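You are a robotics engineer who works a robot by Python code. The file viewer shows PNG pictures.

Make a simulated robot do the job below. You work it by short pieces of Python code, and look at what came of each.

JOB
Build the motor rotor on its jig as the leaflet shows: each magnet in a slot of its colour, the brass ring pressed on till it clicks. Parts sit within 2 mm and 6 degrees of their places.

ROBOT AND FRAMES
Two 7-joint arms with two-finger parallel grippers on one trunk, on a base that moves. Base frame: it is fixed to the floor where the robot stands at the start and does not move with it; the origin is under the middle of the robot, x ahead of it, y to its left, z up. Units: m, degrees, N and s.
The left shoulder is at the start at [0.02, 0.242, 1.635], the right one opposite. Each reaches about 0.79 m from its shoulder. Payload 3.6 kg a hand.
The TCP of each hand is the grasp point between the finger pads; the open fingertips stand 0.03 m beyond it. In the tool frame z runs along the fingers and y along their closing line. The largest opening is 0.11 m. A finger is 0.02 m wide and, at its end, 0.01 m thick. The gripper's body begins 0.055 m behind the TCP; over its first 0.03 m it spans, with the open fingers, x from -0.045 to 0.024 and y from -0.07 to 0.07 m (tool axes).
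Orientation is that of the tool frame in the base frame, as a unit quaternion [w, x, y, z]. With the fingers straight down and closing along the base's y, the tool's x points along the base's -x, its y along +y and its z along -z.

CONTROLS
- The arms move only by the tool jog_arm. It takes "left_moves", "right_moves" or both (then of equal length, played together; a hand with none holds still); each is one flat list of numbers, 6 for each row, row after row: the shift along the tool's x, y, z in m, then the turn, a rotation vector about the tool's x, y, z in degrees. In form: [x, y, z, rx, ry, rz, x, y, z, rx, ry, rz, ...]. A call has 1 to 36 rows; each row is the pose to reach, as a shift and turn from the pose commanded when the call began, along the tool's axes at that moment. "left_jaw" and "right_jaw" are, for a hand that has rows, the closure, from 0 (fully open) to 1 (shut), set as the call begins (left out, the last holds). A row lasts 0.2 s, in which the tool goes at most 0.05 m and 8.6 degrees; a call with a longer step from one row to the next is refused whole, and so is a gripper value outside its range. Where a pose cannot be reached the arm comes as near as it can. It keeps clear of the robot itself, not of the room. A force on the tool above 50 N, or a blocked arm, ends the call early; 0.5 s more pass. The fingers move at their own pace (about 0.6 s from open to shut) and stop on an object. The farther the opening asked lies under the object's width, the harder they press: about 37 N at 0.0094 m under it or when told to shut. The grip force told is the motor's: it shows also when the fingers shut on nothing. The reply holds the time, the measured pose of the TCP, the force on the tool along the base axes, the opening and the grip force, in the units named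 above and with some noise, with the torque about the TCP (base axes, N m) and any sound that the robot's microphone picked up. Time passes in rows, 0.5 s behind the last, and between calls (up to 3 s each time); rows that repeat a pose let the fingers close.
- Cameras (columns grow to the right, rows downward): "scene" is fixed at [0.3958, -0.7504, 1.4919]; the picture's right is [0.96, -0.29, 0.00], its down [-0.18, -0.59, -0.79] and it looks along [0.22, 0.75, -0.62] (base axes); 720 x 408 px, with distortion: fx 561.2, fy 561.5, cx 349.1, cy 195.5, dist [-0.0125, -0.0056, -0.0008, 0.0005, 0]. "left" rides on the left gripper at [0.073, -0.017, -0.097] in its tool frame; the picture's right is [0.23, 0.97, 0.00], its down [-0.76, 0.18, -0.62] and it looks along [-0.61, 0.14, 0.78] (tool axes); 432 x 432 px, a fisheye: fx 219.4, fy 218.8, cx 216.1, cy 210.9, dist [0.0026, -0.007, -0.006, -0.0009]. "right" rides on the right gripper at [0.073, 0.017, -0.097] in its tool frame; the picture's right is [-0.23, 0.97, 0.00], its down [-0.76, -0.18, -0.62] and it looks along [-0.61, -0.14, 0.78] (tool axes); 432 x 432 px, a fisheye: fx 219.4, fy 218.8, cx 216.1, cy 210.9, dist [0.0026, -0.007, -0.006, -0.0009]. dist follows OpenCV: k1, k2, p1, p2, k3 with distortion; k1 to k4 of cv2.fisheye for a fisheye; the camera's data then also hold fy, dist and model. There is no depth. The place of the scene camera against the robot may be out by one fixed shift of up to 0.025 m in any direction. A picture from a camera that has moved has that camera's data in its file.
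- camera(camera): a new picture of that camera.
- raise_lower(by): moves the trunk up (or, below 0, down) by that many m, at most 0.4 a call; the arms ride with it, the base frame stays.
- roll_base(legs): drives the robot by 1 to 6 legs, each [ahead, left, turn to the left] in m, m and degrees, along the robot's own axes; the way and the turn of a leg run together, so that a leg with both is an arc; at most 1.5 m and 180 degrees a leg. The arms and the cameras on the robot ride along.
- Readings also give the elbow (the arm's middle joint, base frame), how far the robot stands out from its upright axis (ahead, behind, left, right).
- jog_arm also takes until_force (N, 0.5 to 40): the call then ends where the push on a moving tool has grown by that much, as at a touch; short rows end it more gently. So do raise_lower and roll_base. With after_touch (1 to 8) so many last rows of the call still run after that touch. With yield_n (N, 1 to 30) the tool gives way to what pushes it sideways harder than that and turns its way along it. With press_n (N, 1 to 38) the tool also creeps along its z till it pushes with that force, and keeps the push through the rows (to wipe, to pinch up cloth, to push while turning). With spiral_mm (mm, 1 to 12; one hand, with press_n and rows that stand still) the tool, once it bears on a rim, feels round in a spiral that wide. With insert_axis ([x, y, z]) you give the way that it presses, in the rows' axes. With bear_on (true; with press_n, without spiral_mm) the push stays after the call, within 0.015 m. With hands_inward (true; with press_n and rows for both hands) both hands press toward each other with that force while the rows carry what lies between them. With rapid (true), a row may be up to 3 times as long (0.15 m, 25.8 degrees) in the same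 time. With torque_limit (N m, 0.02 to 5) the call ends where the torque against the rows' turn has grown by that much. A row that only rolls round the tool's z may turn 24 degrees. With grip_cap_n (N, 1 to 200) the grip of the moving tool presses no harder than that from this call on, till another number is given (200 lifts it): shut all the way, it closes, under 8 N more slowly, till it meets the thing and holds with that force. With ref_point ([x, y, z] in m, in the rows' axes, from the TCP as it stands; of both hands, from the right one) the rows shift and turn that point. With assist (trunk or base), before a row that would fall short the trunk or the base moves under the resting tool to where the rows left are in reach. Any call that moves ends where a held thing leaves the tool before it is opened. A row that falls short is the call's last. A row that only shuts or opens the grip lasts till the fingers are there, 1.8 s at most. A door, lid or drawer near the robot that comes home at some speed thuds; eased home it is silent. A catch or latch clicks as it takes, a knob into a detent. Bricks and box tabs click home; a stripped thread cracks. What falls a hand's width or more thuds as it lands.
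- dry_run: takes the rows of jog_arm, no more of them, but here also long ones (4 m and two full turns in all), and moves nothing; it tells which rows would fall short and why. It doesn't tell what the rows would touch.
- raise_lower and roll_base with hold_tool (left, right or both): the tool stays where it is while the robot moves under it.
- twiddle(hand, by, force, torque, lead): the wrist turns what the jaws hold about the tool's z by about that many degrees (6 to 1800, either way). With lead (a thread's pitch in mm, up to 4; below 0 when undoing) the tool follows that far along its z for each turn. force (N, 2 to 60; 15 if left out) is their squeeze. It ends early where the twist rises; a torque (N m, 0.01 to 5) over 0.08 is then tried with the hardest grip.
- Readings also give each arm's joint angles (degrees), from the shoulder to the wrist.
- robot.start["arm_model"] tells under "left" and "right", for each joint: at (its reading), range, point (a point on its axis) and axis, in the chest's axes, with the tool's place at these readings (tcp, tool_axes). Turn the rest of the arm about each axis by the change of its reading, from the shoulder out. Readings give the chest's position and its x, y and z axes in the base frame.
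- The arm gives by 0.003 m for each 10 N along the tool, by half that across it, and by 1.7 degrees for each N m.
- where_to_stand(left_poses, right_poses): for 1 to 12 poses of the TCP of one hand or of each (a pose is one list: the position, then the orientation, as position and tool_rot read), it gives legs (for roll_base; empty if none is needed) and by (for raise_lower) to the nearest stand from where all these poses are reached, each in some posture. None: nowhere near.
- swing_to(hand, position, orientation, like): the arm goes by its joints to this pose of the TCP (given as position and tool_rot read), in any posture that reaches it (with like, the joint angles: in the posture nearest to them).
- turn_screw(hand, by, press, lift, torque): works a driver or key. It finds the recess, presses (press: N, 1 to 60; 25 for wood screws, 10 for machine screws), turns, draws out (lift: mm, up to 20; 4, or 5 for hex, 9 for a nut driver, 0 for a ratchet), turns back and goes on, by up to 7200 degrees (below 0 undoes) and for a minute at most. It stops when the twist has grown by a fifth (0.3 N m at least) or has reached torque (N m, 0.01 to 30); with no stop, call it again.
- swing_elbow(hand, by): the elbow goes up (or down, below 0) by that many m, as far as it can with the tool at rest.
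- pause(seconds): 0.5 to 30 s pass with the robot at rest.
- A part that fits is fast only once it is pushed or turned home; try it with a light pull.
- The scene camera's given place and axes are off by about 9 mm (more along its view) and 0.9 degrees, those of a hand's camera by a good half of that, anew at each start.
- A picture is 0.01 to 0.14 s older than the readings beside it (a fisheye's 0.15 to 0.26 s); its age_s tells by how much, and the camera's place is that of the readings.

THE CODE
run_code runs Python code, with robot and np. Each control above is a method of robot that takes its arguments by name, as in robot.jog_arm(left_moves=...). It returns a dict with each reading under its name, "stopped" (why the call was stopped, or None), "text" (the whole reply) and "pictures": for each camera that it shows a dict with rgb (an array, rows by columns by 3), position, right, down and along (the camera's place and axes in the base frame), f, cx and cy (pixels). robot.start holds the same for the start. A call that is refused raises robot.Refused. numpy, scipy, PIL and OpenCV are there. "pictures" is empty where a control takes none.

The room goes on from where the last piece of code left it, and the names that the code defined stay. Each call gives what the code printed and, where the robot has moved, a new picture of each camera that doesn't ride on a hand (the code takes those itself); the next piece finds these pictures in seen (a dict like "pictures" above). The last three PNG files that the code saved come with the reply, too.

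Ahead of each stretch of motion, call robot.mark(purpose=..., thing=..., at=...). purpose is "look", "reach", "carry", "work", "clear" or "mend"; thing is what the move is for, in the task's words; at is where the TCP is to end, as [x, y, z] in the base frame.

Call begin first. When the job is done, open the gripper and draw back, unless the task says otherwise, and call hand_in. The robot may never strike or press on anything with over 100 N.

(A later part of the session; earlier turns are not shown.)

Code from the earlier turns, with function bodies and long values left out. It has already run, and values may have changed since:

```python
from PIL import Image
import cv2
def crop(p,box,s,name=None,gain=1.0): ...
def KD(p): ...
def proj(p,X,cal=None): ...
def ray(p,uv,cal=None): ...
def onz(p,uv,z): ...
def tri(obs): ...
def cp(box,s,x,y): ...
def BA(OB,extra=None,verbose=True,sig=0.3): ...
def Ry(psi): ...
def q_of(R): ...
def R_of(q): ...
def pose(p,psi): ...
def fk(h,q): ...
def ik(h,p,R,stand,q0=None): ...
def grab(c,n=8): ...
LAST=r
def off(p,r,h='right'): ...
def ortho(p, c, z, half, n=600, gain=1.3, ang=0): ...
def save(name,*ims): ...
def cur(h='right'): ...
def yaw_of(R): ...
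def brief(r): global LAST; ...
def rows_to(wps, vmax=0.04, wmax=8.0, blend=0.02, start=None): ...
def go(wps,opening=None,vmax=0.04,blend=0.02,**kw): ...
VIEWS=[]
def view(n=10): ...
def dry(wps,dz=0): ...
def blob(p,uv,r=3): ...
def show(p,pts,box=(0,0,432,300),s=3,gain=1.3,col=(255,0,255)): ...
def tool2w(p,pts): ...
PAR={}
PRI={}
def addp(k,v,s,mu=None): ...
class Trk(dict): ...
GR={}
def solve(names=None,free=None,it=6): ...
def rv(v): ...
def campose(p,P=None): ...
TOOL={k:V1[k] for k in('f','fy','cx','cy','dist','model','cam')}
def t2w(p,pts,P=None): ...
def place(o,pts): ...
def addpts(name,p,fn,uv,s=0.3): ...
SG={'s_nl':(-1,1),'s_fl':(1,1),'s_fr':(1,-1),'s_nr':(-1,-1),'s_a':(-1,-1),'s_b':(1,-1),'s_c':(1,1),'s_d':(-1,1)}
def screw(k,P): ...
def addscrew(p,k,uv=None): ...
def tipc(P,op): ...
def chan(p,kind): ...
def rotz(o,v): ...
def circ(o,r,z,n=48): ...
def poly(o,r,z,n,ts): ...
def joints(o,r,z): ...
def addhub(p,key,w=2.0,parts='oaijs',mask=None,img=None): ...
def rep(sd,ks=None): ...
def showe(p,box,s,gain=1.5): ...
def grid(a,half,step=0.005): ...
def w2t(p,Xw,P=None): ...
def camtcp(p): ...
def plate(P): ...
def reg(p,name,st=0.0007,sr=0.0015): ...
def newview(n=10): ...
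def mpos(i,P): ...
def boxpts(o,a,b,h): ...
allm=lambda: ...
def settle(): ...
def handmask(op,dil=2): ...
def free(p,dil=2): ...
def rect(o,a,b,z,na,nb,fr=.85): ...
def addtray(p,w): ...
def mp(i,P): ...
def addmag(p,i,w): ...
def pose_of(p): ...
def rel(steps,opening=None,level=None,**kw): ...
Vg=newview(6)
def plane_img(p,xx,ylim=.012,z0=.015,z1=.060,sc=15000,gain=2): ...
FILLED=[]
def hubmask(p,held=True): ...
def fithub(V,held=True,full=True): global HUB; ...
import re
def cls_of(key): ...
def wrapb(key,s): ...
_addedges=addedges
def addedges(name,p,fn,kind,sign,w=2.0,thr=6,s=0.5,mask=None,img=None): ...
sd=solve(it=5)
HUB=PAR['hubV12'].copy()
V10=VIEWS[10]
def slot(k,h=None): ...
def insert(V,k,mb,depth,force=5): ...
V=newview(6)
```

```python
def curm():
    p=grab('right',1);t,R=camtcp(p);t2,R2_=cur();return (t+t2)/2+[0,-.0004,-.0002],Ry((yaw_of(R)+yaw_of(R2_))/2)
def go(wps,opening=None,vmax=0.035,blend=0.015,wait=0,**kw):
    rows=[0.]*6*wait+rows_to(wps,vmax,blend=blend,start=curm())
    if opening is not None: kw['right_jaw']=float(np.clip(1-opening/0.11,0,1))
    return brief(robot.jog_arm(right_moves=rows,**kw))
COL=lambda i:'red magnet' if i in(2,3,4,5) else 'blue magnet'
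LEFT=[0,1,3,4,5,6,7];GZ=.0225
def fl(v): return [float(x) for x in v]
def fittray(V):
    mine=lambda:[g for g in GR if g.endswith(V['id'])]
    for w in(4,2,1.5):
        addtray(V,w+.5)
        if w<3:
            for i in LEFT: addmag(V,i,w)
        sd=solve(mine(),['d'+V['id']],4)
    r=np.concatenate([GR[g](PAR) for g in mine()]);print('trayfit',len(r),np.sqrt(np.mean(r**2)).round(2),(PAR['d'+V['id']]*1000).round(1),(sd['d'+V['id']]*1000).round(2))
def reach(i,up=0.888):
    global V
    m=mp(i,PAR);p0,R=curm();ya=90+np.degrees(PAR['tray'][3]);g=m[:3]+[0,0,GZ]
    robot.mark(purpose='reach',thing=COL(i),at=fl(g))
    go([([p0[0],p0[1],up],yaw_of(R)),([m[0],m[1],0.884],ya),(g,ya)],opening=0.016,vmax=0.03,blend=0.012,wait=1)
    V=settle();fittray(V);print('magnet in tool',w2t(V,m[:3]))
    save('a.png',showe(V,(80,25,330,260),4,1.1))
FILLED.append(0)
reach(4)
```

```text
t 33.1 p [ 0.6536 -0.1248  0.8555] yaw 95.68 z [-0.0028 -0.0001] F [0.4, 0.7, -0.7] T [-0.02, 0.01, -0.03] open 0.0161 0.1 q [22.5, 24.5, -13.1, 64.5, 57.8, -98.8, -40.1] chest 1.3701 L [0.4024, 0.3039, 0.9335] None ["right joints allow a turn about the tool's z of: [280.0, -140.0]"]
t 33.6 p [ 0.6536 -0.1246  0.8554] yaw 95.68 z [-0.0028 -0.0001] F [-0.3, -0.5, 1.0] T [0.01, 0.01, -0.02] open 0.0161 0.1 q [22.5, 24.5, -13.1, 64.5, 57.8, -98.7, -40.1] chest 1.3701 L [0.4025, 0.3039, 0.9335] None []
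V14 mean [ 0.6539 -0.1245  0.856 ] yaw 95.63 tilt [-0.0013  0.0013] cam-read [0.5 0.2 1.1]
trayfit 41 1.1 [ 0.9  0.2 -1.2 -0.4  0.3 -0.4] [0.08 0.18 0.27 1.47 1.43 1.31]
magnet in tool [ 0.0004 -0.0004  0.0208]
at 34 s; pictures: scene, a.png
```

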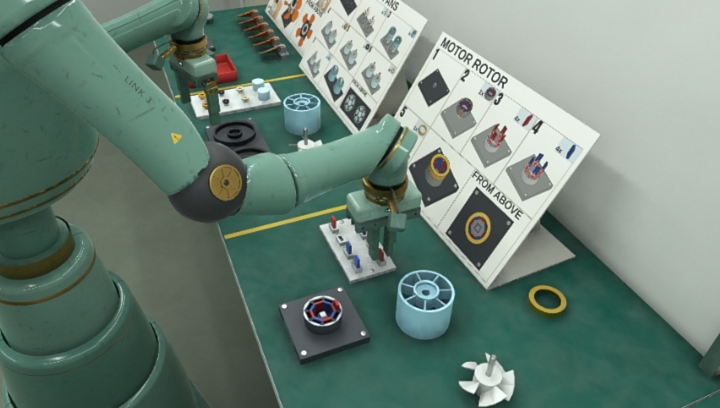

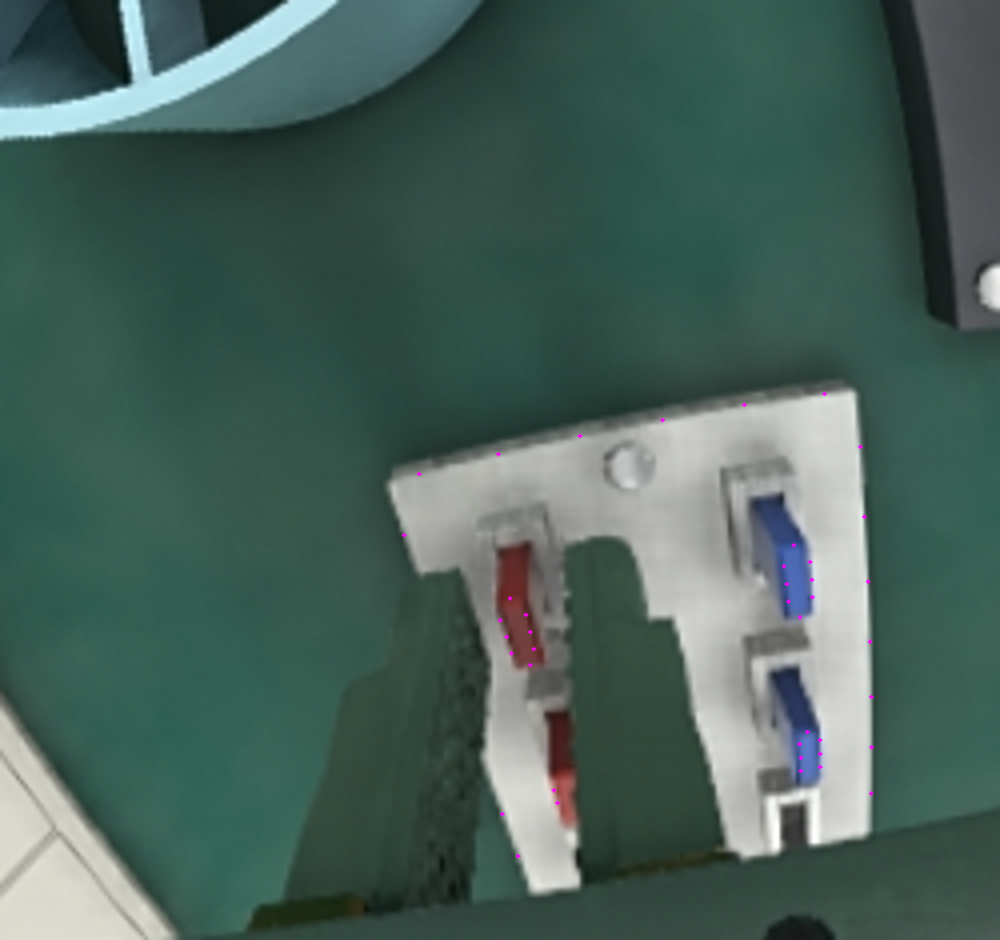

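```python
def pick(i,gz=None):
    global V,MB,Vg
    gz=GZ if gz is None else gz
    m=mp(i,PAR);d=m[:3]-t2w(V,[0,0,gz])
    rel([[*d]],opening=0.0)
    assert 0.003<LAST['right_opening']<0.0055
    LEFT.remove(i);Vg=newview(6);fittray(Vg);MB=w2t(Vg,m[:3]-[0,0,.0273]);print('bottom in tool',MB);MB[1]=0.0001
def carry(i,k,zend=0.866):
    global V
    s=slot(k);p0,R=curm();ya=(90+np.degrees(HUB[3])+45*k+20)%180-20
    robot.mark(purpose='carry',thing=COL(i),at=[float(s[0]),float(s[1]),zend])
    zc=0.853+MB[2]
    go([([p0[0],p0[1],zc],yaw_of(R)),([s[0],s[1],zc],ya),([s[0],s[1],s[2]+MB[2]+.004],ya)],vmax=0.03,blend=0.012)
    V=settle();fithub(V,full=False);print('slot in tool',w2t(V,slot(k)),'magnet',MB)
    save('a.png',plane_img(Vg,.0063),plane_img(V,.0063),grid(ortho(V,HUB,HUB[2],0.032,675,2,np.degrees(HUB[3])),.032))
    save('b.png',showe(V,(110,60,320,240),5))
pick(4);carry(4,4)
```

```text
t 35.1 p [ 0.6545 -0.1261  0.8578] yaw 96.16 z [-0.0028 -0.0002] F [0.7, 0.0, -0.5] T [0.01, -0.02, -0.02] open 0.0039 36.6 q [22.4, 24.7, -13.0, 64.9, 58.3, -99.4, -40.2] chest 1.3701 L [0.4025, 0.3038, 0.9335] None ["right joints allow a turn about the tool's z of: [280.0, -140.0]"]
V15 mean [ 0.6548 -0.125   0.8583] yaw 96.10 tilt [-0.0022  0.0007] cam-read [0.7 2.2 1.1]
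trayfit 29 1.01 [ 0.4 -0.8 -0.5 -0.3  1.  -0. ] [0.15 0.25 0.47 1.48 1.45 1.37]
bottom in tool [-0.0011 -0.0003  0.0512]
t 37.4 p [ 0.504  -0.2243  0.8917] yaw 95.27 z [-0.0015  0.0013] F [0.1, -1.1, 0.1] T [-0.02, -0.02, -0.03] open 0.0039 37.7 q [-17.0, 32.6, 5.5, 107.2, 67.0, -107.4, -31.3] chest 1.3705 L [0.4026, 0.3039, 0.9336] None ["right joints allow a turn about the tool's z of: [150.0, -150.0]"]
t 37.9 p [ 0.5035 -0.2244  0.8918] yaw 95.27 z [-0.0015  0.0013] F [0.5, -0.9, 1.0] T [0.0, -0.02, 0.01] open 0.0039 36.8 q [-17.1, 32.6, 5.5, 107.3, 67.0, -107.4, -31.2] chest 1.3704 L [0.4024, 0.3038, 0.9335] None []
V16 mean [ 0.504  -0.2247  0.8918] yaw 95.18 tilt [-0.0004  0.0023] cam-read [ 0.9 -0.6  0. ]
hub [ 0.5273 -0.2234  0.8346  0.1011] -jig mm,mrad [ 0.12  0.54 20.06  0.9 ] sd yaw 0.0208 d [-0.3 -0.4 -0.2 -0.4 -0.1 -0.5] {'p:s_nlV16': (2, 1.1), 'p:s_flV16': (2, 1.5), 'p:s_frV16': (2, 1.2), 'p:s_nrV16': (2, 1.2), 'e:hubV16oV16': (23, 0.3), 'e:hubV16mV16': (15, 0.6), 'e:hubV16iV16': (15, 0.9), 'e:plateV16': (36, 0.4)}
slot in tool [ 0.0008 -0.0012  0.057 ] magnet [-0.0011  0.0001  0.0512]
at 38 s; pictures: scene, a.png, b.png
```

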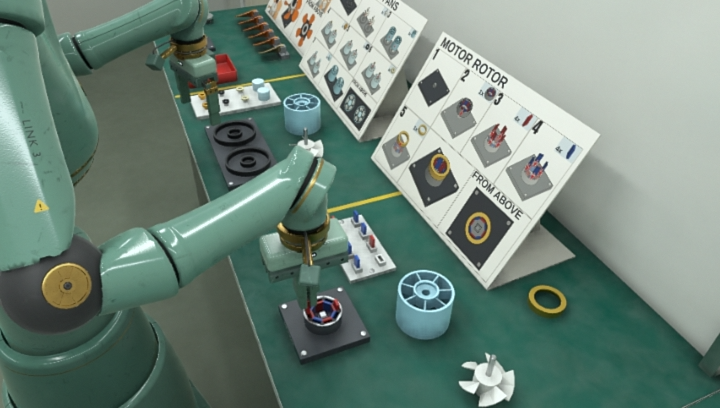

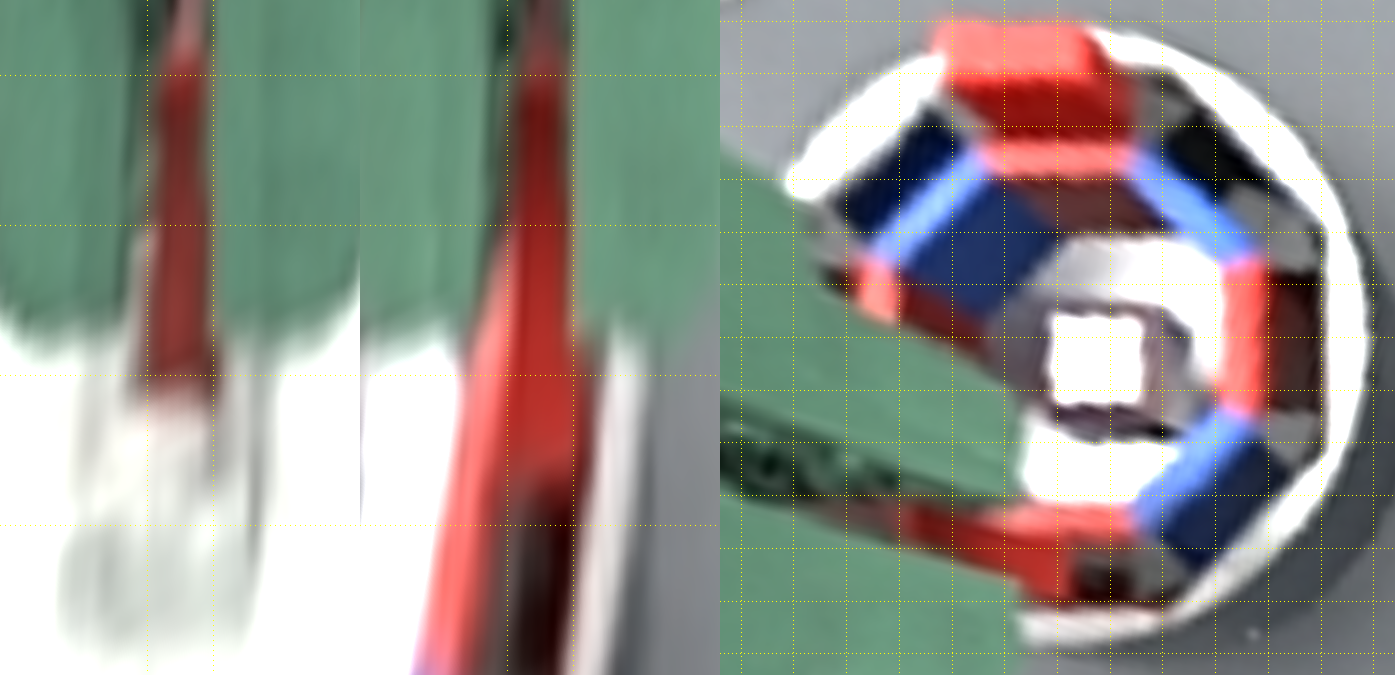

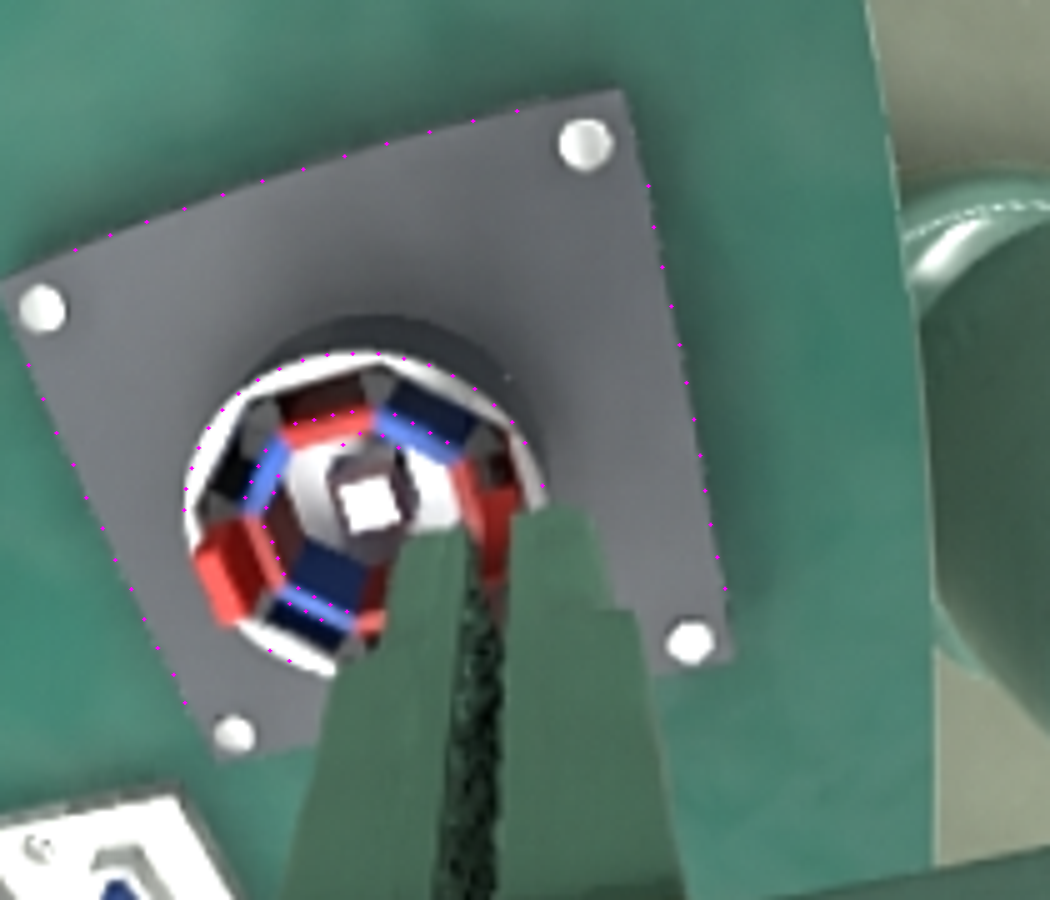

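```python
def nudge(k,gap=0.002):
    global V
    d=slot(k)-t2w(V,MB);dz=min(d[2]+gap,0);print('nudge',d)
    rel([[d[0],d[1],dz*.4],[d[0],d[1],dz]])
    V=settle();fithub(V,full=False);print('slot in tool',w2t(V,slot(k)),'magnet',MB)
    save('a.png',plane_img(V,.0063),grid(ortho(V,HUB,HUB[2],0.032,675,2,np.degrees(HUB[3])),.032))
MB[0]=-.00135
nudge(4)
```

```text
nudge [ 0.0015 -0.002  -0.0059]
t 38.8 p [ 0.5055 -0.2276  0.8884] yaw 95.27 z [-0.0015  0.0013] F [-0.4, -0.5, -0.3] T [-0.01, -0.02, 0.03] open 0.0039 36.7 q [-16.8, 32.6, 5.4, 106.2, 66.5, -106.4, -32.3] chest 1.3704 L [0.4024, 0.3038, 0.9336] None ["right joints allow a turn about the tool's z of: [150.0, -150.0]"]
t 39.3 p [ 0.5055 -0.2278  0.8884] yaw 95.27 z [-0.0015  0.0013] F [-0.4, 0.3, 1.1] T [-0.03, -0.01, 0.03] open 0.0039 37.6 q [-16.8, 32.7, 5.4, 106.2, 66.5, -106.4, -32.3] chest 1.3704 L [0.4024, 0.3038, 0.9336] None []
V17 mean [ 0.5051 -0.2269  0.888 ] yaw 95.17 tilt [-0.001  0.003] cam-read [-0.8  1.8 -0.8]
hub [ 0.5273 -0.2235  0.8345  0.1004] -jig mm,mrad [ 0.18  0.41 20.02  0.23] sd yaw 0.0224 d [ 0.4 -0.4 -0.6 -0.6  0.  -1.3] {'p:s_nlV17': (2, 0.5), 'p:s_flV17': (2, 0.7), 'p:s_frV17': (2, 1.6), 'p:s_nrV17': (2, 1.1), 'e:hubV17oV17': (24, 0.7), 'e:hubV17mV17': (13, 0.8), 'e:hubV17iV17': (13, 0.7), 'e:plateV17': (36, 0.4)}
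slot in tool [-0.0015  0.0004  0.0529] magnet [-0.0014  0.0001  0.0512]
at 39 s; pictures: scene, a.png
```

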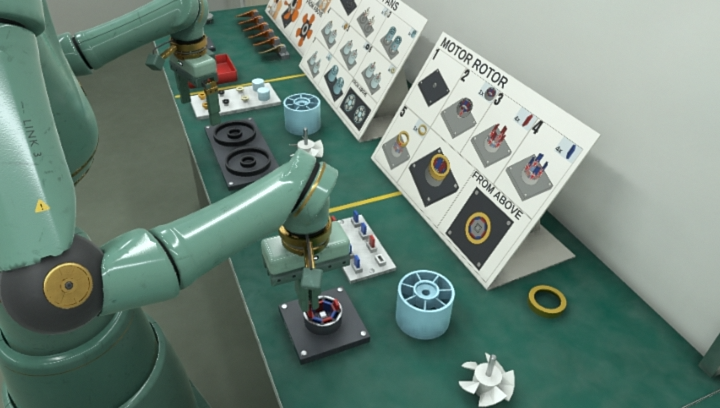

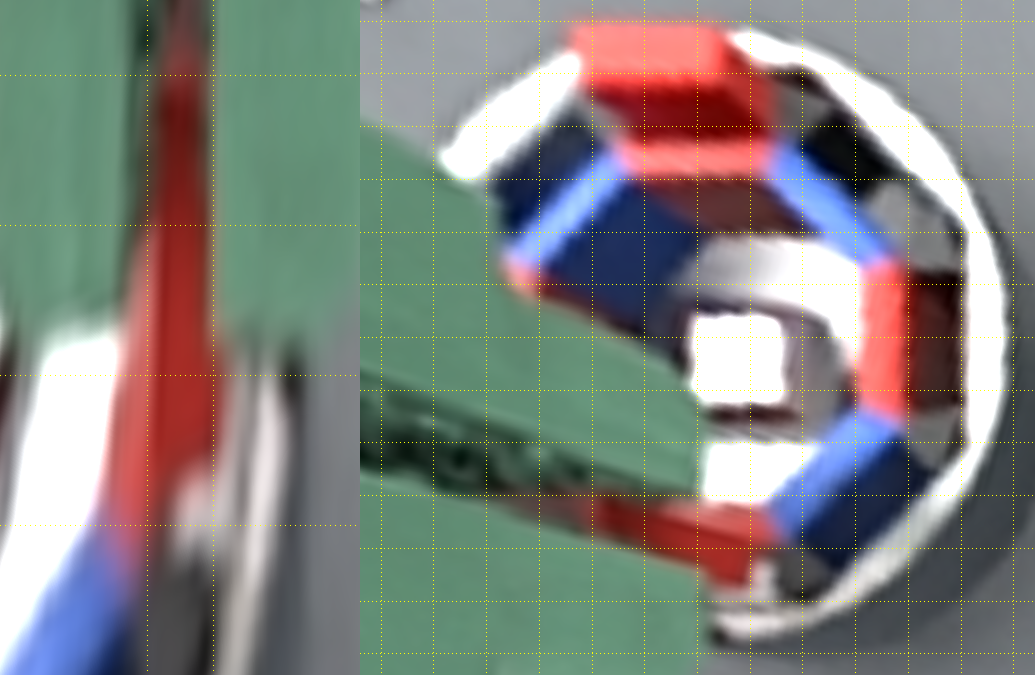

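```python
insert(V,4,MB,.020)
V=newview(6);crop(V,(120,80,300,230),5,'a.png',1.6)
```

```text
corr [-0.0003  0.0001 -0.0017]
t 41.8 p [ 0.5052 -0.2269  0.8669] yaw 95.27 z [-0.003   0.0027] F [-0.5, 0.2, 1.1] T [-0.03, 0.04, 0.01] open 0.0039 36.9 q [-16.1, 31.6, 3.9, 102.3, 63.2, -102.0, -35.4] chest 1.3704 L [0.4023, 0.3038, 0.9336] stopped in row 9 (right hand): the force on the tool changed by as much as was asked; the commanded pose now lies on the row's line, as far along as the tool got ["right joints allow a turn about the tool's z of: [150.0, -150.0]", "stopped in row 9 (right hand): the force on the tool changed by as much as was asked; the commanded pose now lies on the row's line, as far along as the tool got"]
inserted 0.0198
V18 mean [ 0.5054 -0.2263  0.867 ] yaw 95.19 tilt [-0.0009  0.003 ] cam-read [0.4 1.1 0.2]
at 42 s; pictures: scene, a.png
```

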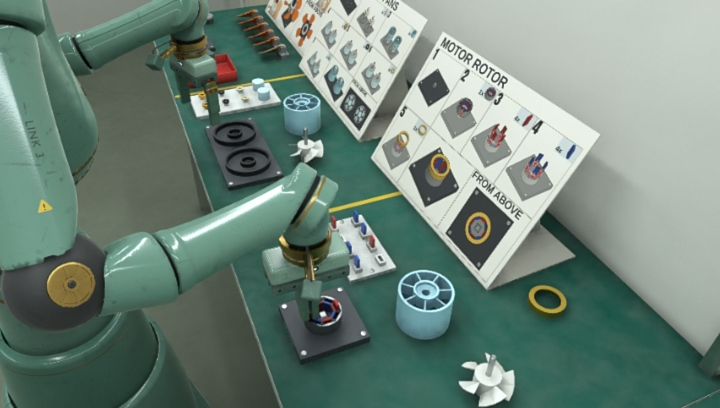

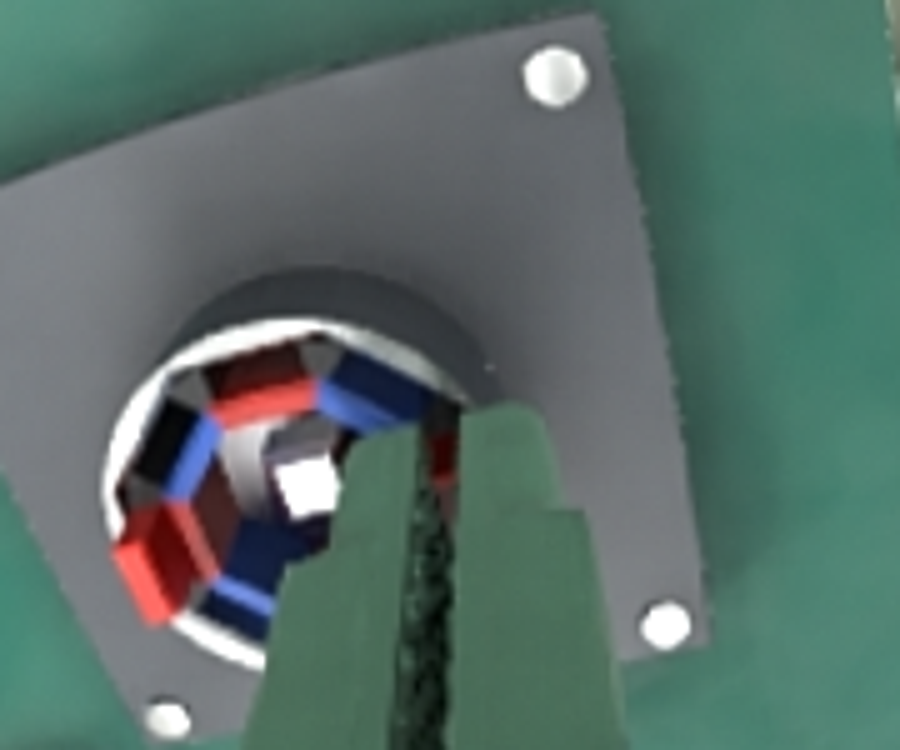

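```python
FILLED.append(4)
reach(5)
e=w2t(V,mp(5,PAR)[:3])-[0,0,GZ];assert np.abs(e).max()<0.003
Image.open('a.png').save('c.png')
pick(5);carry(5,2)
```

```text
t 44.7 p [ 0.6499 -0.0899  0.8582] yaw 95.27 z [-0.003   0.0027] F [0.3, -0.1, -0.3] T [0.0, 0.04, -0.01] open 0.0157 0.1 q [24.2, 20.8, -14.2, 63.9, 55.3, -99.9, -36.7] chest 1.3694 L [0.4024, 0.3039, 0.9335] None ["right joints allow a turn about the tool's z of: [280.0, -140.0]"]
t 45.2 p [ 0.6503 -0.0898  0.8587] yaw 95.59 z [-0.0015  0.0013] F [0.5, -0.4, 0.0] T [-0.01, 0.02, -0.01] open 0.0157 0.1 q [24.3, 20.8, -14.3, 63.9, 55.4, -99.9, -37.1] chest 1.3694 L [0.4025, 0.3039, 0.9335] None []
V19 mean [ 0.6511 -0.0888  0.8589] yaw 95.61 tilt [-0.001   0.0022] cam-read [1.6 2.  0.3]
trayfit 45 0.97 [ 0.8 -0.5 -1.7 -0.2  0.5  1.1] [0.08 0.14 0.24 1.45 1.4  1.21]
magnet in tool [-0.0007  0.      0.0231]
t 46.2 p [ 0.6516 -0.0899  0.8583] yaw 95.68 z [-0.0028 -0.0001] F [-0.7, -0.9, 1.6] T [-0.03, 0.01, -0.02] open 0.0039 37.2 q [24.5, 20.7, -14.4, 63.5, 55.3, -99.9, -37.1] chest 1.3694 L [0.4023, 0.3038, 0.9335] None ["right joints allow a turn about the tool's z of: [280.0, -140.0]"]
V20 mean [ 0.6512 -0.0891  0.8574] yaw 95.64 tilt [-0.0028  0.0012] cam-read [-0.8  1.7 -1.8]
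trayfit 36 0.96 [ 0.8  0.1 -0.6  0.4  1.1  0.6] [0.11 0.15 0.32 1.46 1.42 1.27]
bottom in tool [-0.0004  0.      0.0501]
t 49.7 p [ 0.5245 -0.2007  0.8876] yaw 5.50 z [ 0.0001 -0.002 ] F [0.2, -0.4, -0.4] T [-0.01, 0.0, 0.0] open 0.0039 37.2 q [-6.1, 9.2, 19.4, 103.5, 53.6, -122.5, 45.1] chest 1.3689 L [0.4025, 0.3039, 0.9335] None ["right joints allow a turn about the tool's z of: [60.0, -240.0]"]
t 50.2 p [ 0.5246 -0.2009  0.888 ] yaw 5.50 z [ 0.0001 -0.002 ] F [0.5, 0.3, -0.6] T [0.03, 0.03, 0.04] open 0.0039 37.0 q [-6.1, 9.3, 19.5, 103.6, 53.7, -122.6, 45.0] chest 1.3689 L [0.4024, 0.3038, 0.9335] None []
V21 mean [ 0.525  -0.2005  0.8884] yaw 5.54 tilt [ 0.0005 -0.0023] cam-read [0.8 0.7 0.8]
hub [ 0.5271 -0.2239  0.8345  0.1112] -jig mm,mrad [-0.08  0.   20.   10.99] sd yaw 0.023 d [-1.   0.1 -0.3  0.7 -0.3  0.2] {'p:s_nlV21': (2, 0.8), 'p:s_flV21': (2, 1.1), 'p:s_frV21': (2, 0.8), 'p:s_nrV21': (2, 0.9), 'e:hubV21oV21': (28, 0.3), 'e:hubV21mV21': (12, 0.7), 'e:hubV21iV21': (13, 1.2), 'e:plateV21': (31, 0.4)}
slot in tool [-0.0004 -0.0012  0.0536] magnet [-0.0004  0.0001  0.0501]
at 50 s; pictures: scene, c.png, a.png, b.png
```

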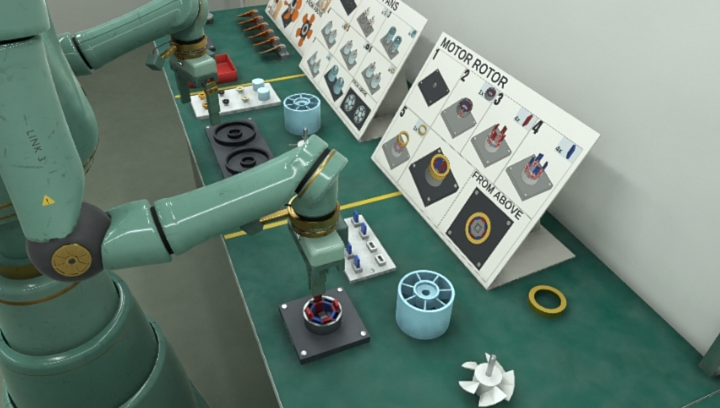

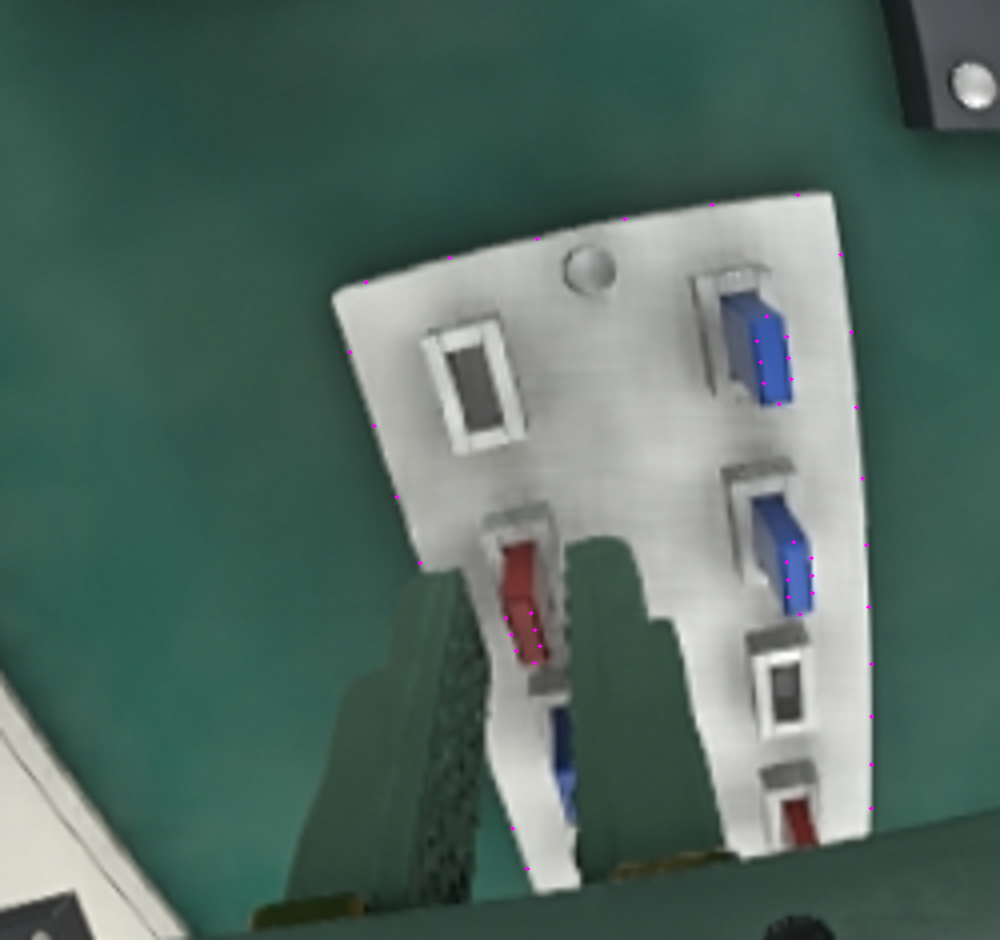

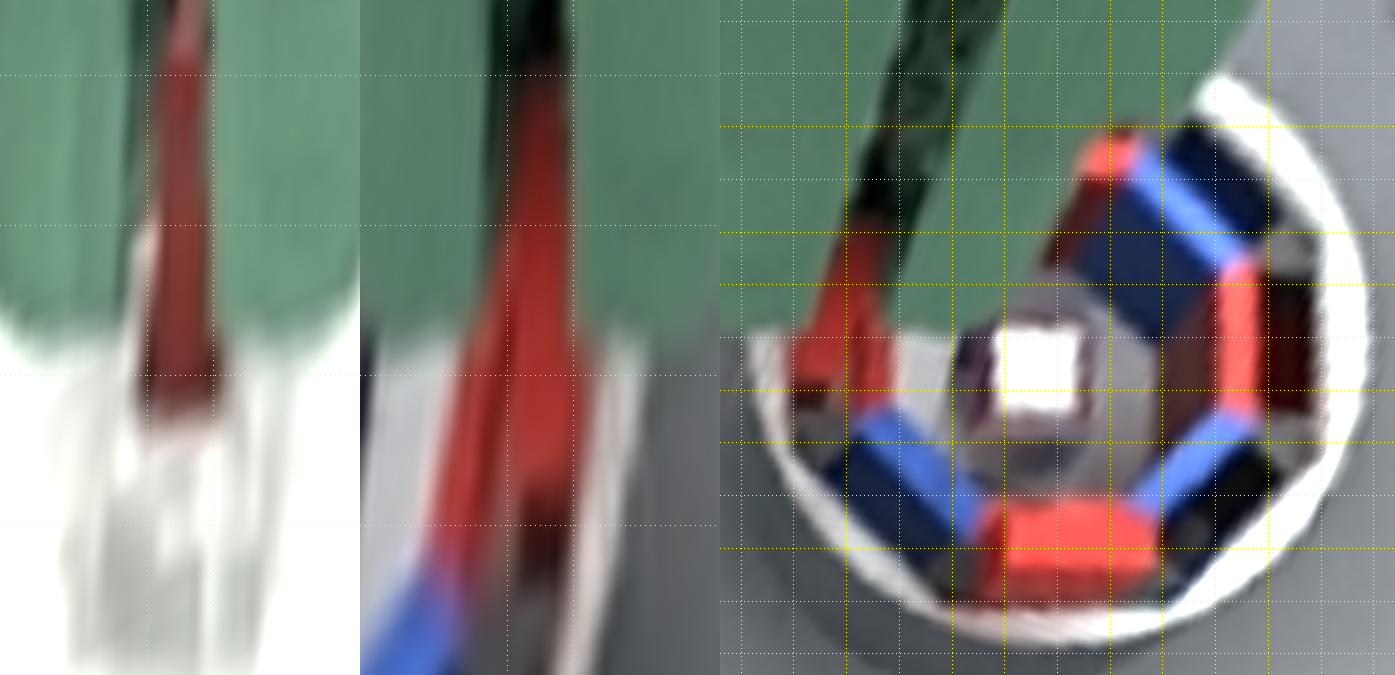

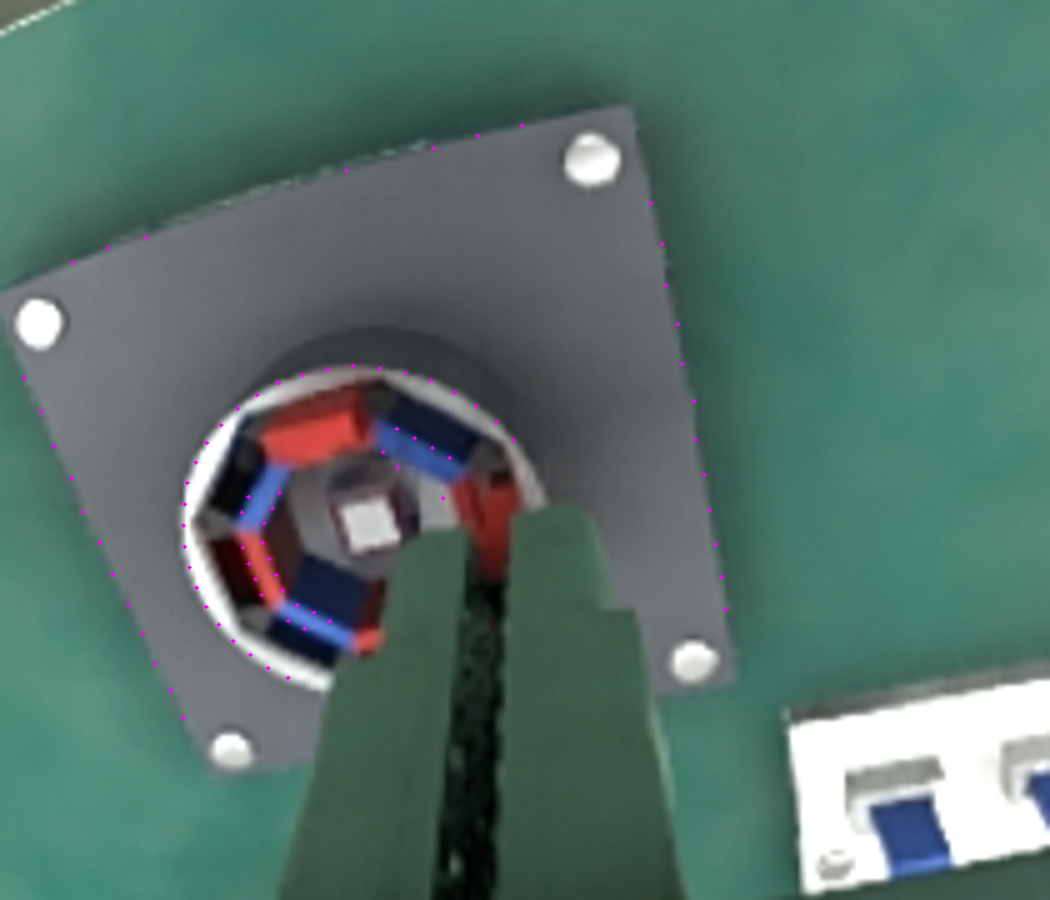

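```python
HUB[3]=0.104
insert(V,2,MB,.0205)
V=newview(6);crop(V,(120,80,300,230),4,'a.png',1.6)
```

```text
corr [ 0.0003 -0.0013 -0.0035]
t 51.7 p [ 0.5249 -0.201   0.8837] yaw 5.50 z [ 0.0001 -0.002 ] F [0.0, -0.4, 1.5] T [0.0, 0.01, -0.04] open 0.0039 36.9 q [-6.2, 9.6, 19.2, 102.6, 53.0, -120.9, 44.3] chest 1.3689 L [0.4021, 0.304, 0.9336] stopped in row 5 (right hand): the force on the tool changed by as much as was asked; the commanded pose now lies on the row's line, as far along as the tool got ["right joints allow a turn about the tool's z of: [60.0, -240.0]", "stopped in row 5 (right hand): the force on the tool changed by as much as was asked; the commanded pose now lies on the row's line, as far along as the tool got"]
inserted 0.0008
V22 mean [ 0.5248 -0.2013  0.8833] yaw 5.52 tilt [ 0.0013 -0.0031] cam-read [-0.3 -0.6 -0.9]
at 52 s; pictures: scene, a.png
```

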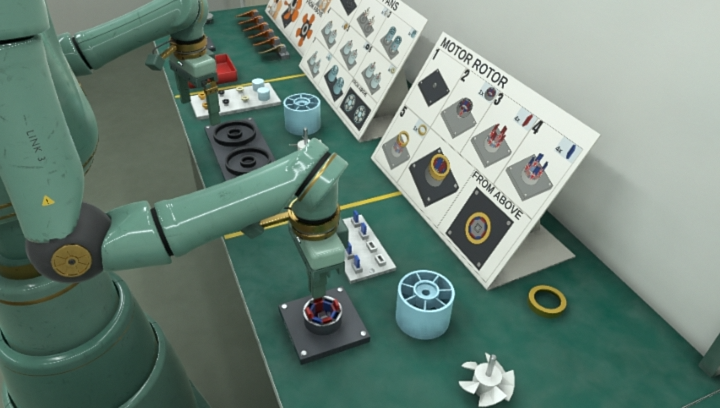

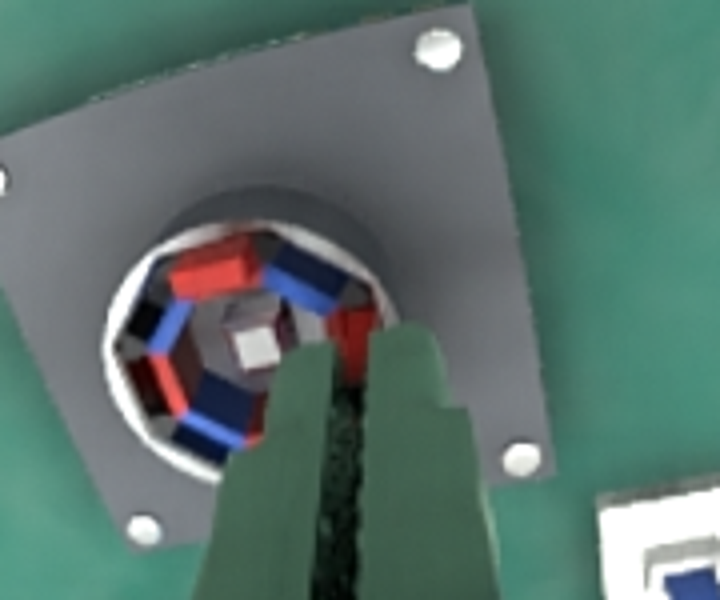

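```python
V=settle();fithub(V,full=False);print('slot in tool',w2t(V,slot(2)),'magnet',MB)
save('a.png',plane_img(V,.0063),grid(ortho(V,HUB,HUB[2],0.032,675,2,np.degrees(HUB[3])),.032))
save('b.png',grid(ortho(V,slot(2),HUB[2],0.012,600,2.5,np.degrees(HUB[3])),.012,.002),np.array(crop(grab('scene'),(298,285,348,335),12,None,1.5)))
```

```text
t 52.2 p [ 0.5249 -0.201   0.8837] yaw 5.50 z [ 0.0001 -0.002 ] F [0.2, 0.3, 1.7] T [-0.01, 0.0, 0.0] open 0.0039 36.7 q [-6.3, 9.6, 19.2, 102.6, 53.1, -121.0, 44.3] chest 1.3689 L [0.4023, 0.3038, 0.9336] None []
V23 mean [ 0.5248 -0.2013  0.8833] yaw 5.52 tilt [ 0.001  -0.0029] cam-read [-0.2 -0.6 -0.8]
hub [ 0.5271 -0.2238  0.8345  0.1017] -jig mm,mrad [-0.07  0.13 19.98  1.46] sd yaw 0.0232 d [-0.6 -0.  -0.   0.4 -0.2  0.4] {'p:s_nlV23': (2, 0.9), 'p:s_flV23': (2, 0.8), 'p:s_frV23': (2, 1.0), 'p:s_nrV23': (2, 0.2), 'e:hubV23oV23': (29, 0.4), 'e:hubV23mV23': (12, 0.7), 'e:hubV23iV23': (11, 0.4), 'e:plateV23': (34, 0.5)}
slot in tool [-0.0005 -0.0001  0.0488] magnet [-0.0004  0.0001  0.0501]
at 52 s; pictures: scene, a.png, b.png
```

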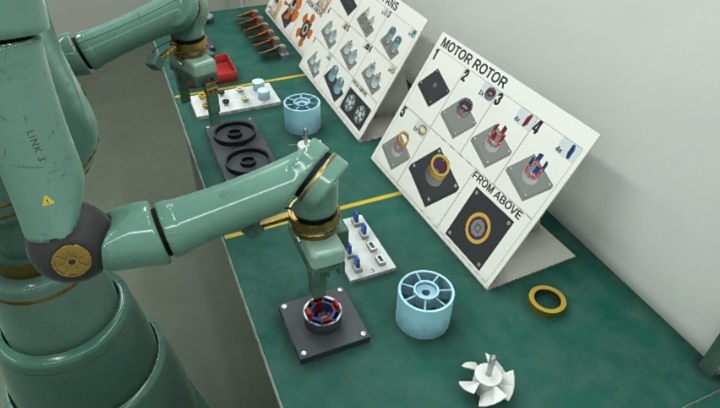

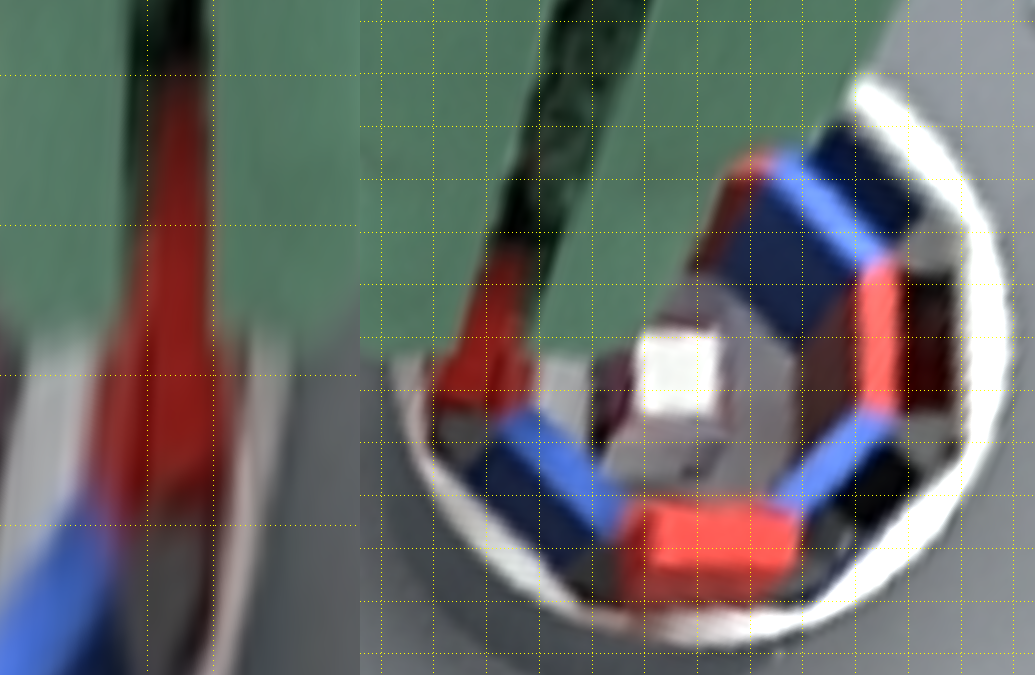

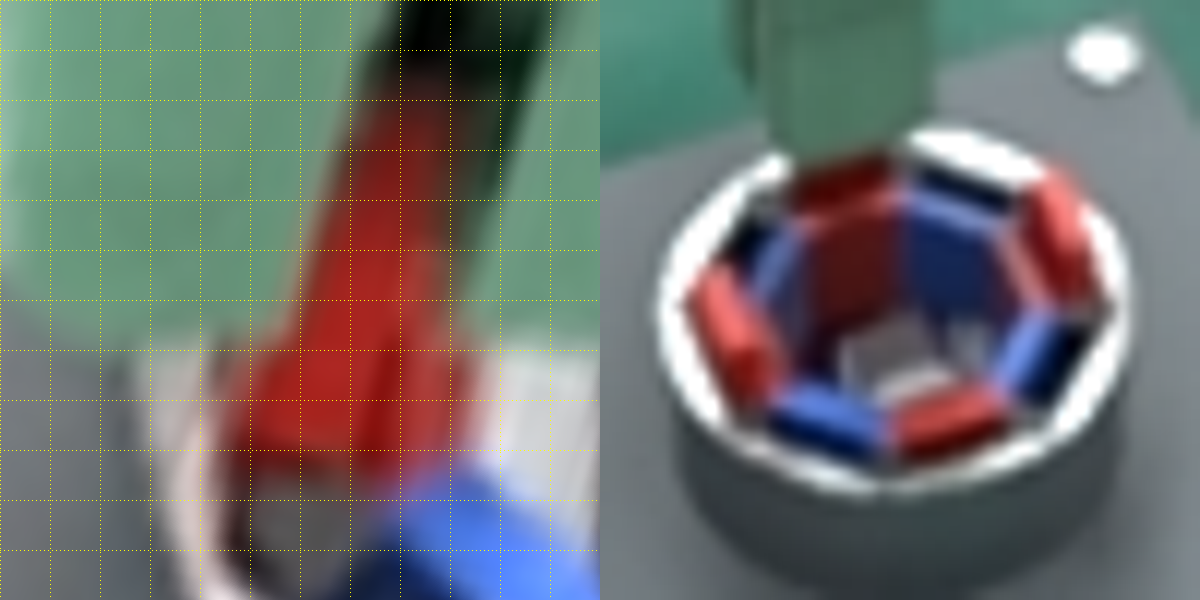

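```python
z0=cur()[0][2];d=pose_of(V)[1]@[.0006,0,0]
rel([[d[0],d[1],-z] for z in(-.0006,0,.0015,.004,.008,.012,.016,.019)],until_force=6);print(z0-cur()[0][2])
V=newview(6);crop(V,(120,80,300,230),4,'a.png',1.6)
```

```text
t 54.7 p [ 0.5242 -0.2013  0.8676] yaw 5.50 z [ 0.0001 -0.002 ] F [0.2, -0.4, 1.2] T [0.0, -0.03, 0.0] open 0.0039 36.8 q [-6.6, 10.3, 18.0, 99.5, 50.7, -115.8, 42.1] chest 1.3689 L [0.4023, 0.304, 0.9336] stopped in row 8 (right hand): the force on the tool changed by as much as was asked; the commanded pose now lies on the row's line, as far along as the tool got ["right joints allow a turn about the tool's z of: [60.0, -240.0]", "stopped in row 8 (right hand): the force on the tool changed by as much as was asked; the commanded pose now lies on the row's line, as far along as the tool got"]
0.016100000000000003
V24 mean [ 0.5249 -0.2009  0.8679] yaw 5.54 tilt [ 0.0014 -0.0034] cam-read [1.5 0.7 0.5]
at 55 s; pictures: scene, a.png
```

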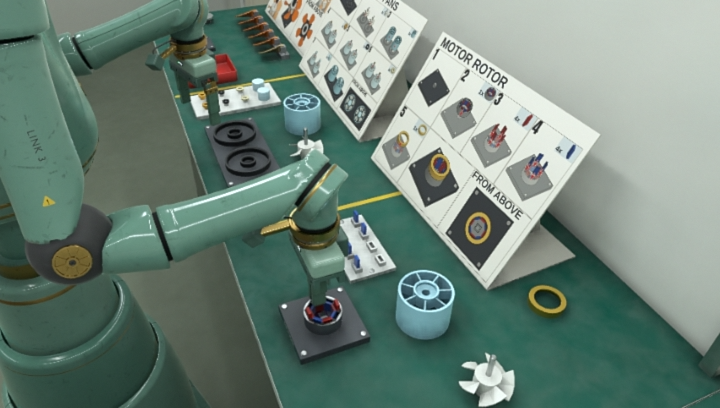

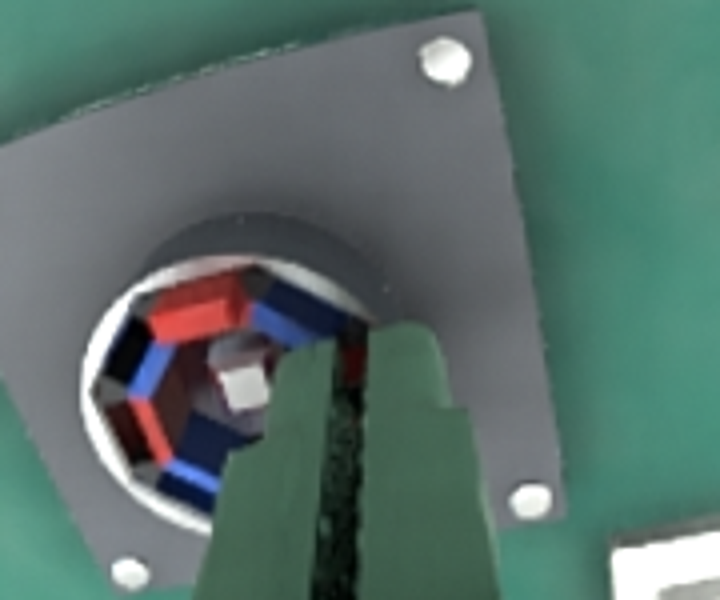

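```python
H_=HUB.copy();F_=FILLED[:]
for n_,k,F in[(13,0,[]),(18,4,[0]),(24,2,[0,4])]:
    FILLED=F;fithub(VIEWS[n_],full=False);print('slot in tool',k,w2t(VIEWS[n_],slot(k)));HUB=H_.copy()
FILLED=F_+[2]
reach(3)
e=w2t(V,mp(3,PAR)[:3])-[0,0,GZ];assert np.abs(e).max()<0.003
Image.open('a.png').save('c.png')
pick(3);MB[0]-=.0004;carry(3,6)
```

```text
hub [ 0.5271 -0.2235  0.8345  0.1006] -jig mm,mrad [-0.04  0.44 19.95  0.41] sd yaw 0.0172 d [-0.9 -0.9 -0.  -0.1  0.6 -0.7] {'p:s_nlV13': (2, 0.3), 'p:s_frV13': (2, 0.7), 'p:s_nrV13': (2, 1.1), 'e:hubV13oV13': (31, 0.4), 'e:hubV13mV13': (22, 0.7), 'e:hubV13iV13': (17, 1.1), 'e:plateV13': (38, 0.3)}
slot in tool 0 [-0.0001  0.0002  0.0314]
hub [ 0.5269 -0.2237  0.8345  0.1101] -jig mm,mrad [-0.25  0.22 19.96  9.91] sd yaw 0.0201 d [-0.3 -0.6 -0.  -0.6  0.3 -1.4] {'p:s_nlV18': (2, 0.4), 'p:s_flV18': (2, 1.3), 'p:s_frV18': (2, 1.4), 'p:s_nrV18': (2, 1.4), 'e:hubV18oV18': (18, 0.4), 'e:hubV18mV18': (13, 0.8), 'e:hubV18iV18': (12, 0.6), 'e:plateV18': (36, 0.4)}
slot in tool 4 [-0.0007  0.0004  0.0325]
hub [ 0.5276 -0.2237  0.8345  0.0928] -jig mm,mrad [ 0.39  0.2  20.   -7.41] sd yaw 0.0231 d [-0.7 -0.6 -1.   0.8 -0.4  0.6] {'p:s_nlV24': (2, 0.8), 'p:s_flV24': (2, 1.2), 'p:s_frV24': (2, 1.7), 'p:s_nrV24': (2, 0.4), 'e:hubV24oV24': (25, 0.2), 'e:hubV24mV24': (11, 0.7), 'e:hubV24iV24': (10, 0.5), 'e:plateV24': (34, 0.5)}
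slot in tool 2 [-0.0012  0.0001  0.0324]
t 58.3 p [ 0.5999 -0.0216  0.8549] yaw 95.84 z [ 0.0001 -0.0028] F [0.6, -0.5, 0.0] T [0.03, 0.01, 0.01] open 0.0157 0.0 q [20.5, 15.8, -20.2, 72.9, 53.4, -104.2, -24.5] chest 1.3689 L [0.4024, 0.3039, 0.9335] None ["right joints allow a turn about the tool's z of: [150.0, -160.0]"]
t 58.9 p [ 0.5999 -0.0215  0.855 ] yaw 95.84 z [ 0. -0.] F [0.7, 0.9, -0.2] T [0.07, -0.02, 0.02] open 0.0157 0.0 q [20.5, 15.8, -20.2, 73.0, 53.4, -104.2, -24.4] chest 1.3689 L [0.4025, 0.3039, 0.9335] None []
V25 mean [ 0.5995 -0.0211  0.8555] yaw 95.80 tilt [0.0004 0.001 ] cam-read [-0.8  0.8  1.1]
trayfit 50 0.69 [-0.3 -0.7 -0.1 -0.6 -1.2  1.5] [0.09 0.13 0.22 1.41 1.37 0.88]
magnet in tool [ 0.     -0.0013  0.0214]
t 59.9 p [ 0.6016 -0.0222  0.8562] yaw 95.84 z [-0.0013 -0.0015] F [0.5, 0.6, 1.2] T [-0.02, 0.01, 0.02] open 0.0036 36.6 q [20.9, 15.9, -20.1, 72.6, 53.5, -104.3, -24.5] chest 1.3689 L [0.4024, 0.3039, 0.9335] None ["right joints allow a turn about the tool's z of: [150.0, -160.0]"]
V26 mean [ 0.6015 -0.022   0.8563] yaw 95.77 tilt [-0.0009 -0.0009] cam-read [-0.3  0.5  0.2]
trayfit 46 0.67 [-0.6 -0.2  0.2 -0.3 -1.1  0.5] [0.11 0.13 0.22 1.4  1.38 1.01]
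bottom in tool [-0.0007  0.0003  0.0498]
t 63.2 p [ 0.5299 -0.2441  0.8885] yaw 5.96 z [ 0.0042 -0.0038] F [0.3, 0.4, 0.4] T [0.0, 0.01, -0.01] open 0.0036 37.0 q [-8.4, 14.9, 22.5, 101.5, 58.1, -119.4, 41.2] chest 1.369 L [0.4025, 0.3039, 0.9335] None ["right joints allow a turn about the tool's z of: [90.0, -230.0]"]
t 63.7 p [ 0.5298 -0.2439  0.8887] yaw 6.07 z [ 0.0042 -0.0038] F [0.0, 1.0, 0.1] T [0.02, 0.01, -0.02] open 0.0036 36.8 q [-8.5, 14.9, 22.5, 101.6, 58.1, -119.4, 41.2] chest 1.369 L [0.4025, 0.3038, 0.9335] None []
V27 mean [ 0.53   -0.2438  0.8888] yaw 5.99 tilt [ 0.0061 -0.0026] cam-read [0.4 0.3 0.2]
hub [ 0.5275 -0.2234  0.8344  0.0995] -jig mm,mrad [ 0.38  0.48 19.92 -0.71] sd yaw 0.0196 d [-1.1 -0.7 -0.2  0.1  0.  -0.6] {'p:s_nlV27': (2, 0.2), 'p:s_flV27': (2, 2.0), 'p:s_nrV27': (2, 0.3), 'e:hubV27oV27': (28, 0.3), 'e:hubV27mV27': (12, 0.7), 'e:hubV27iV27': (20, 1.2), 'e:plateV27': (37, 0.4)}
slot in tool [-0.0004 -0.0012  0.0542] magnet [-0.0011  0.0001  0.0498]
at 64 s; pictures: scene, c.png, a.png, b.png
```

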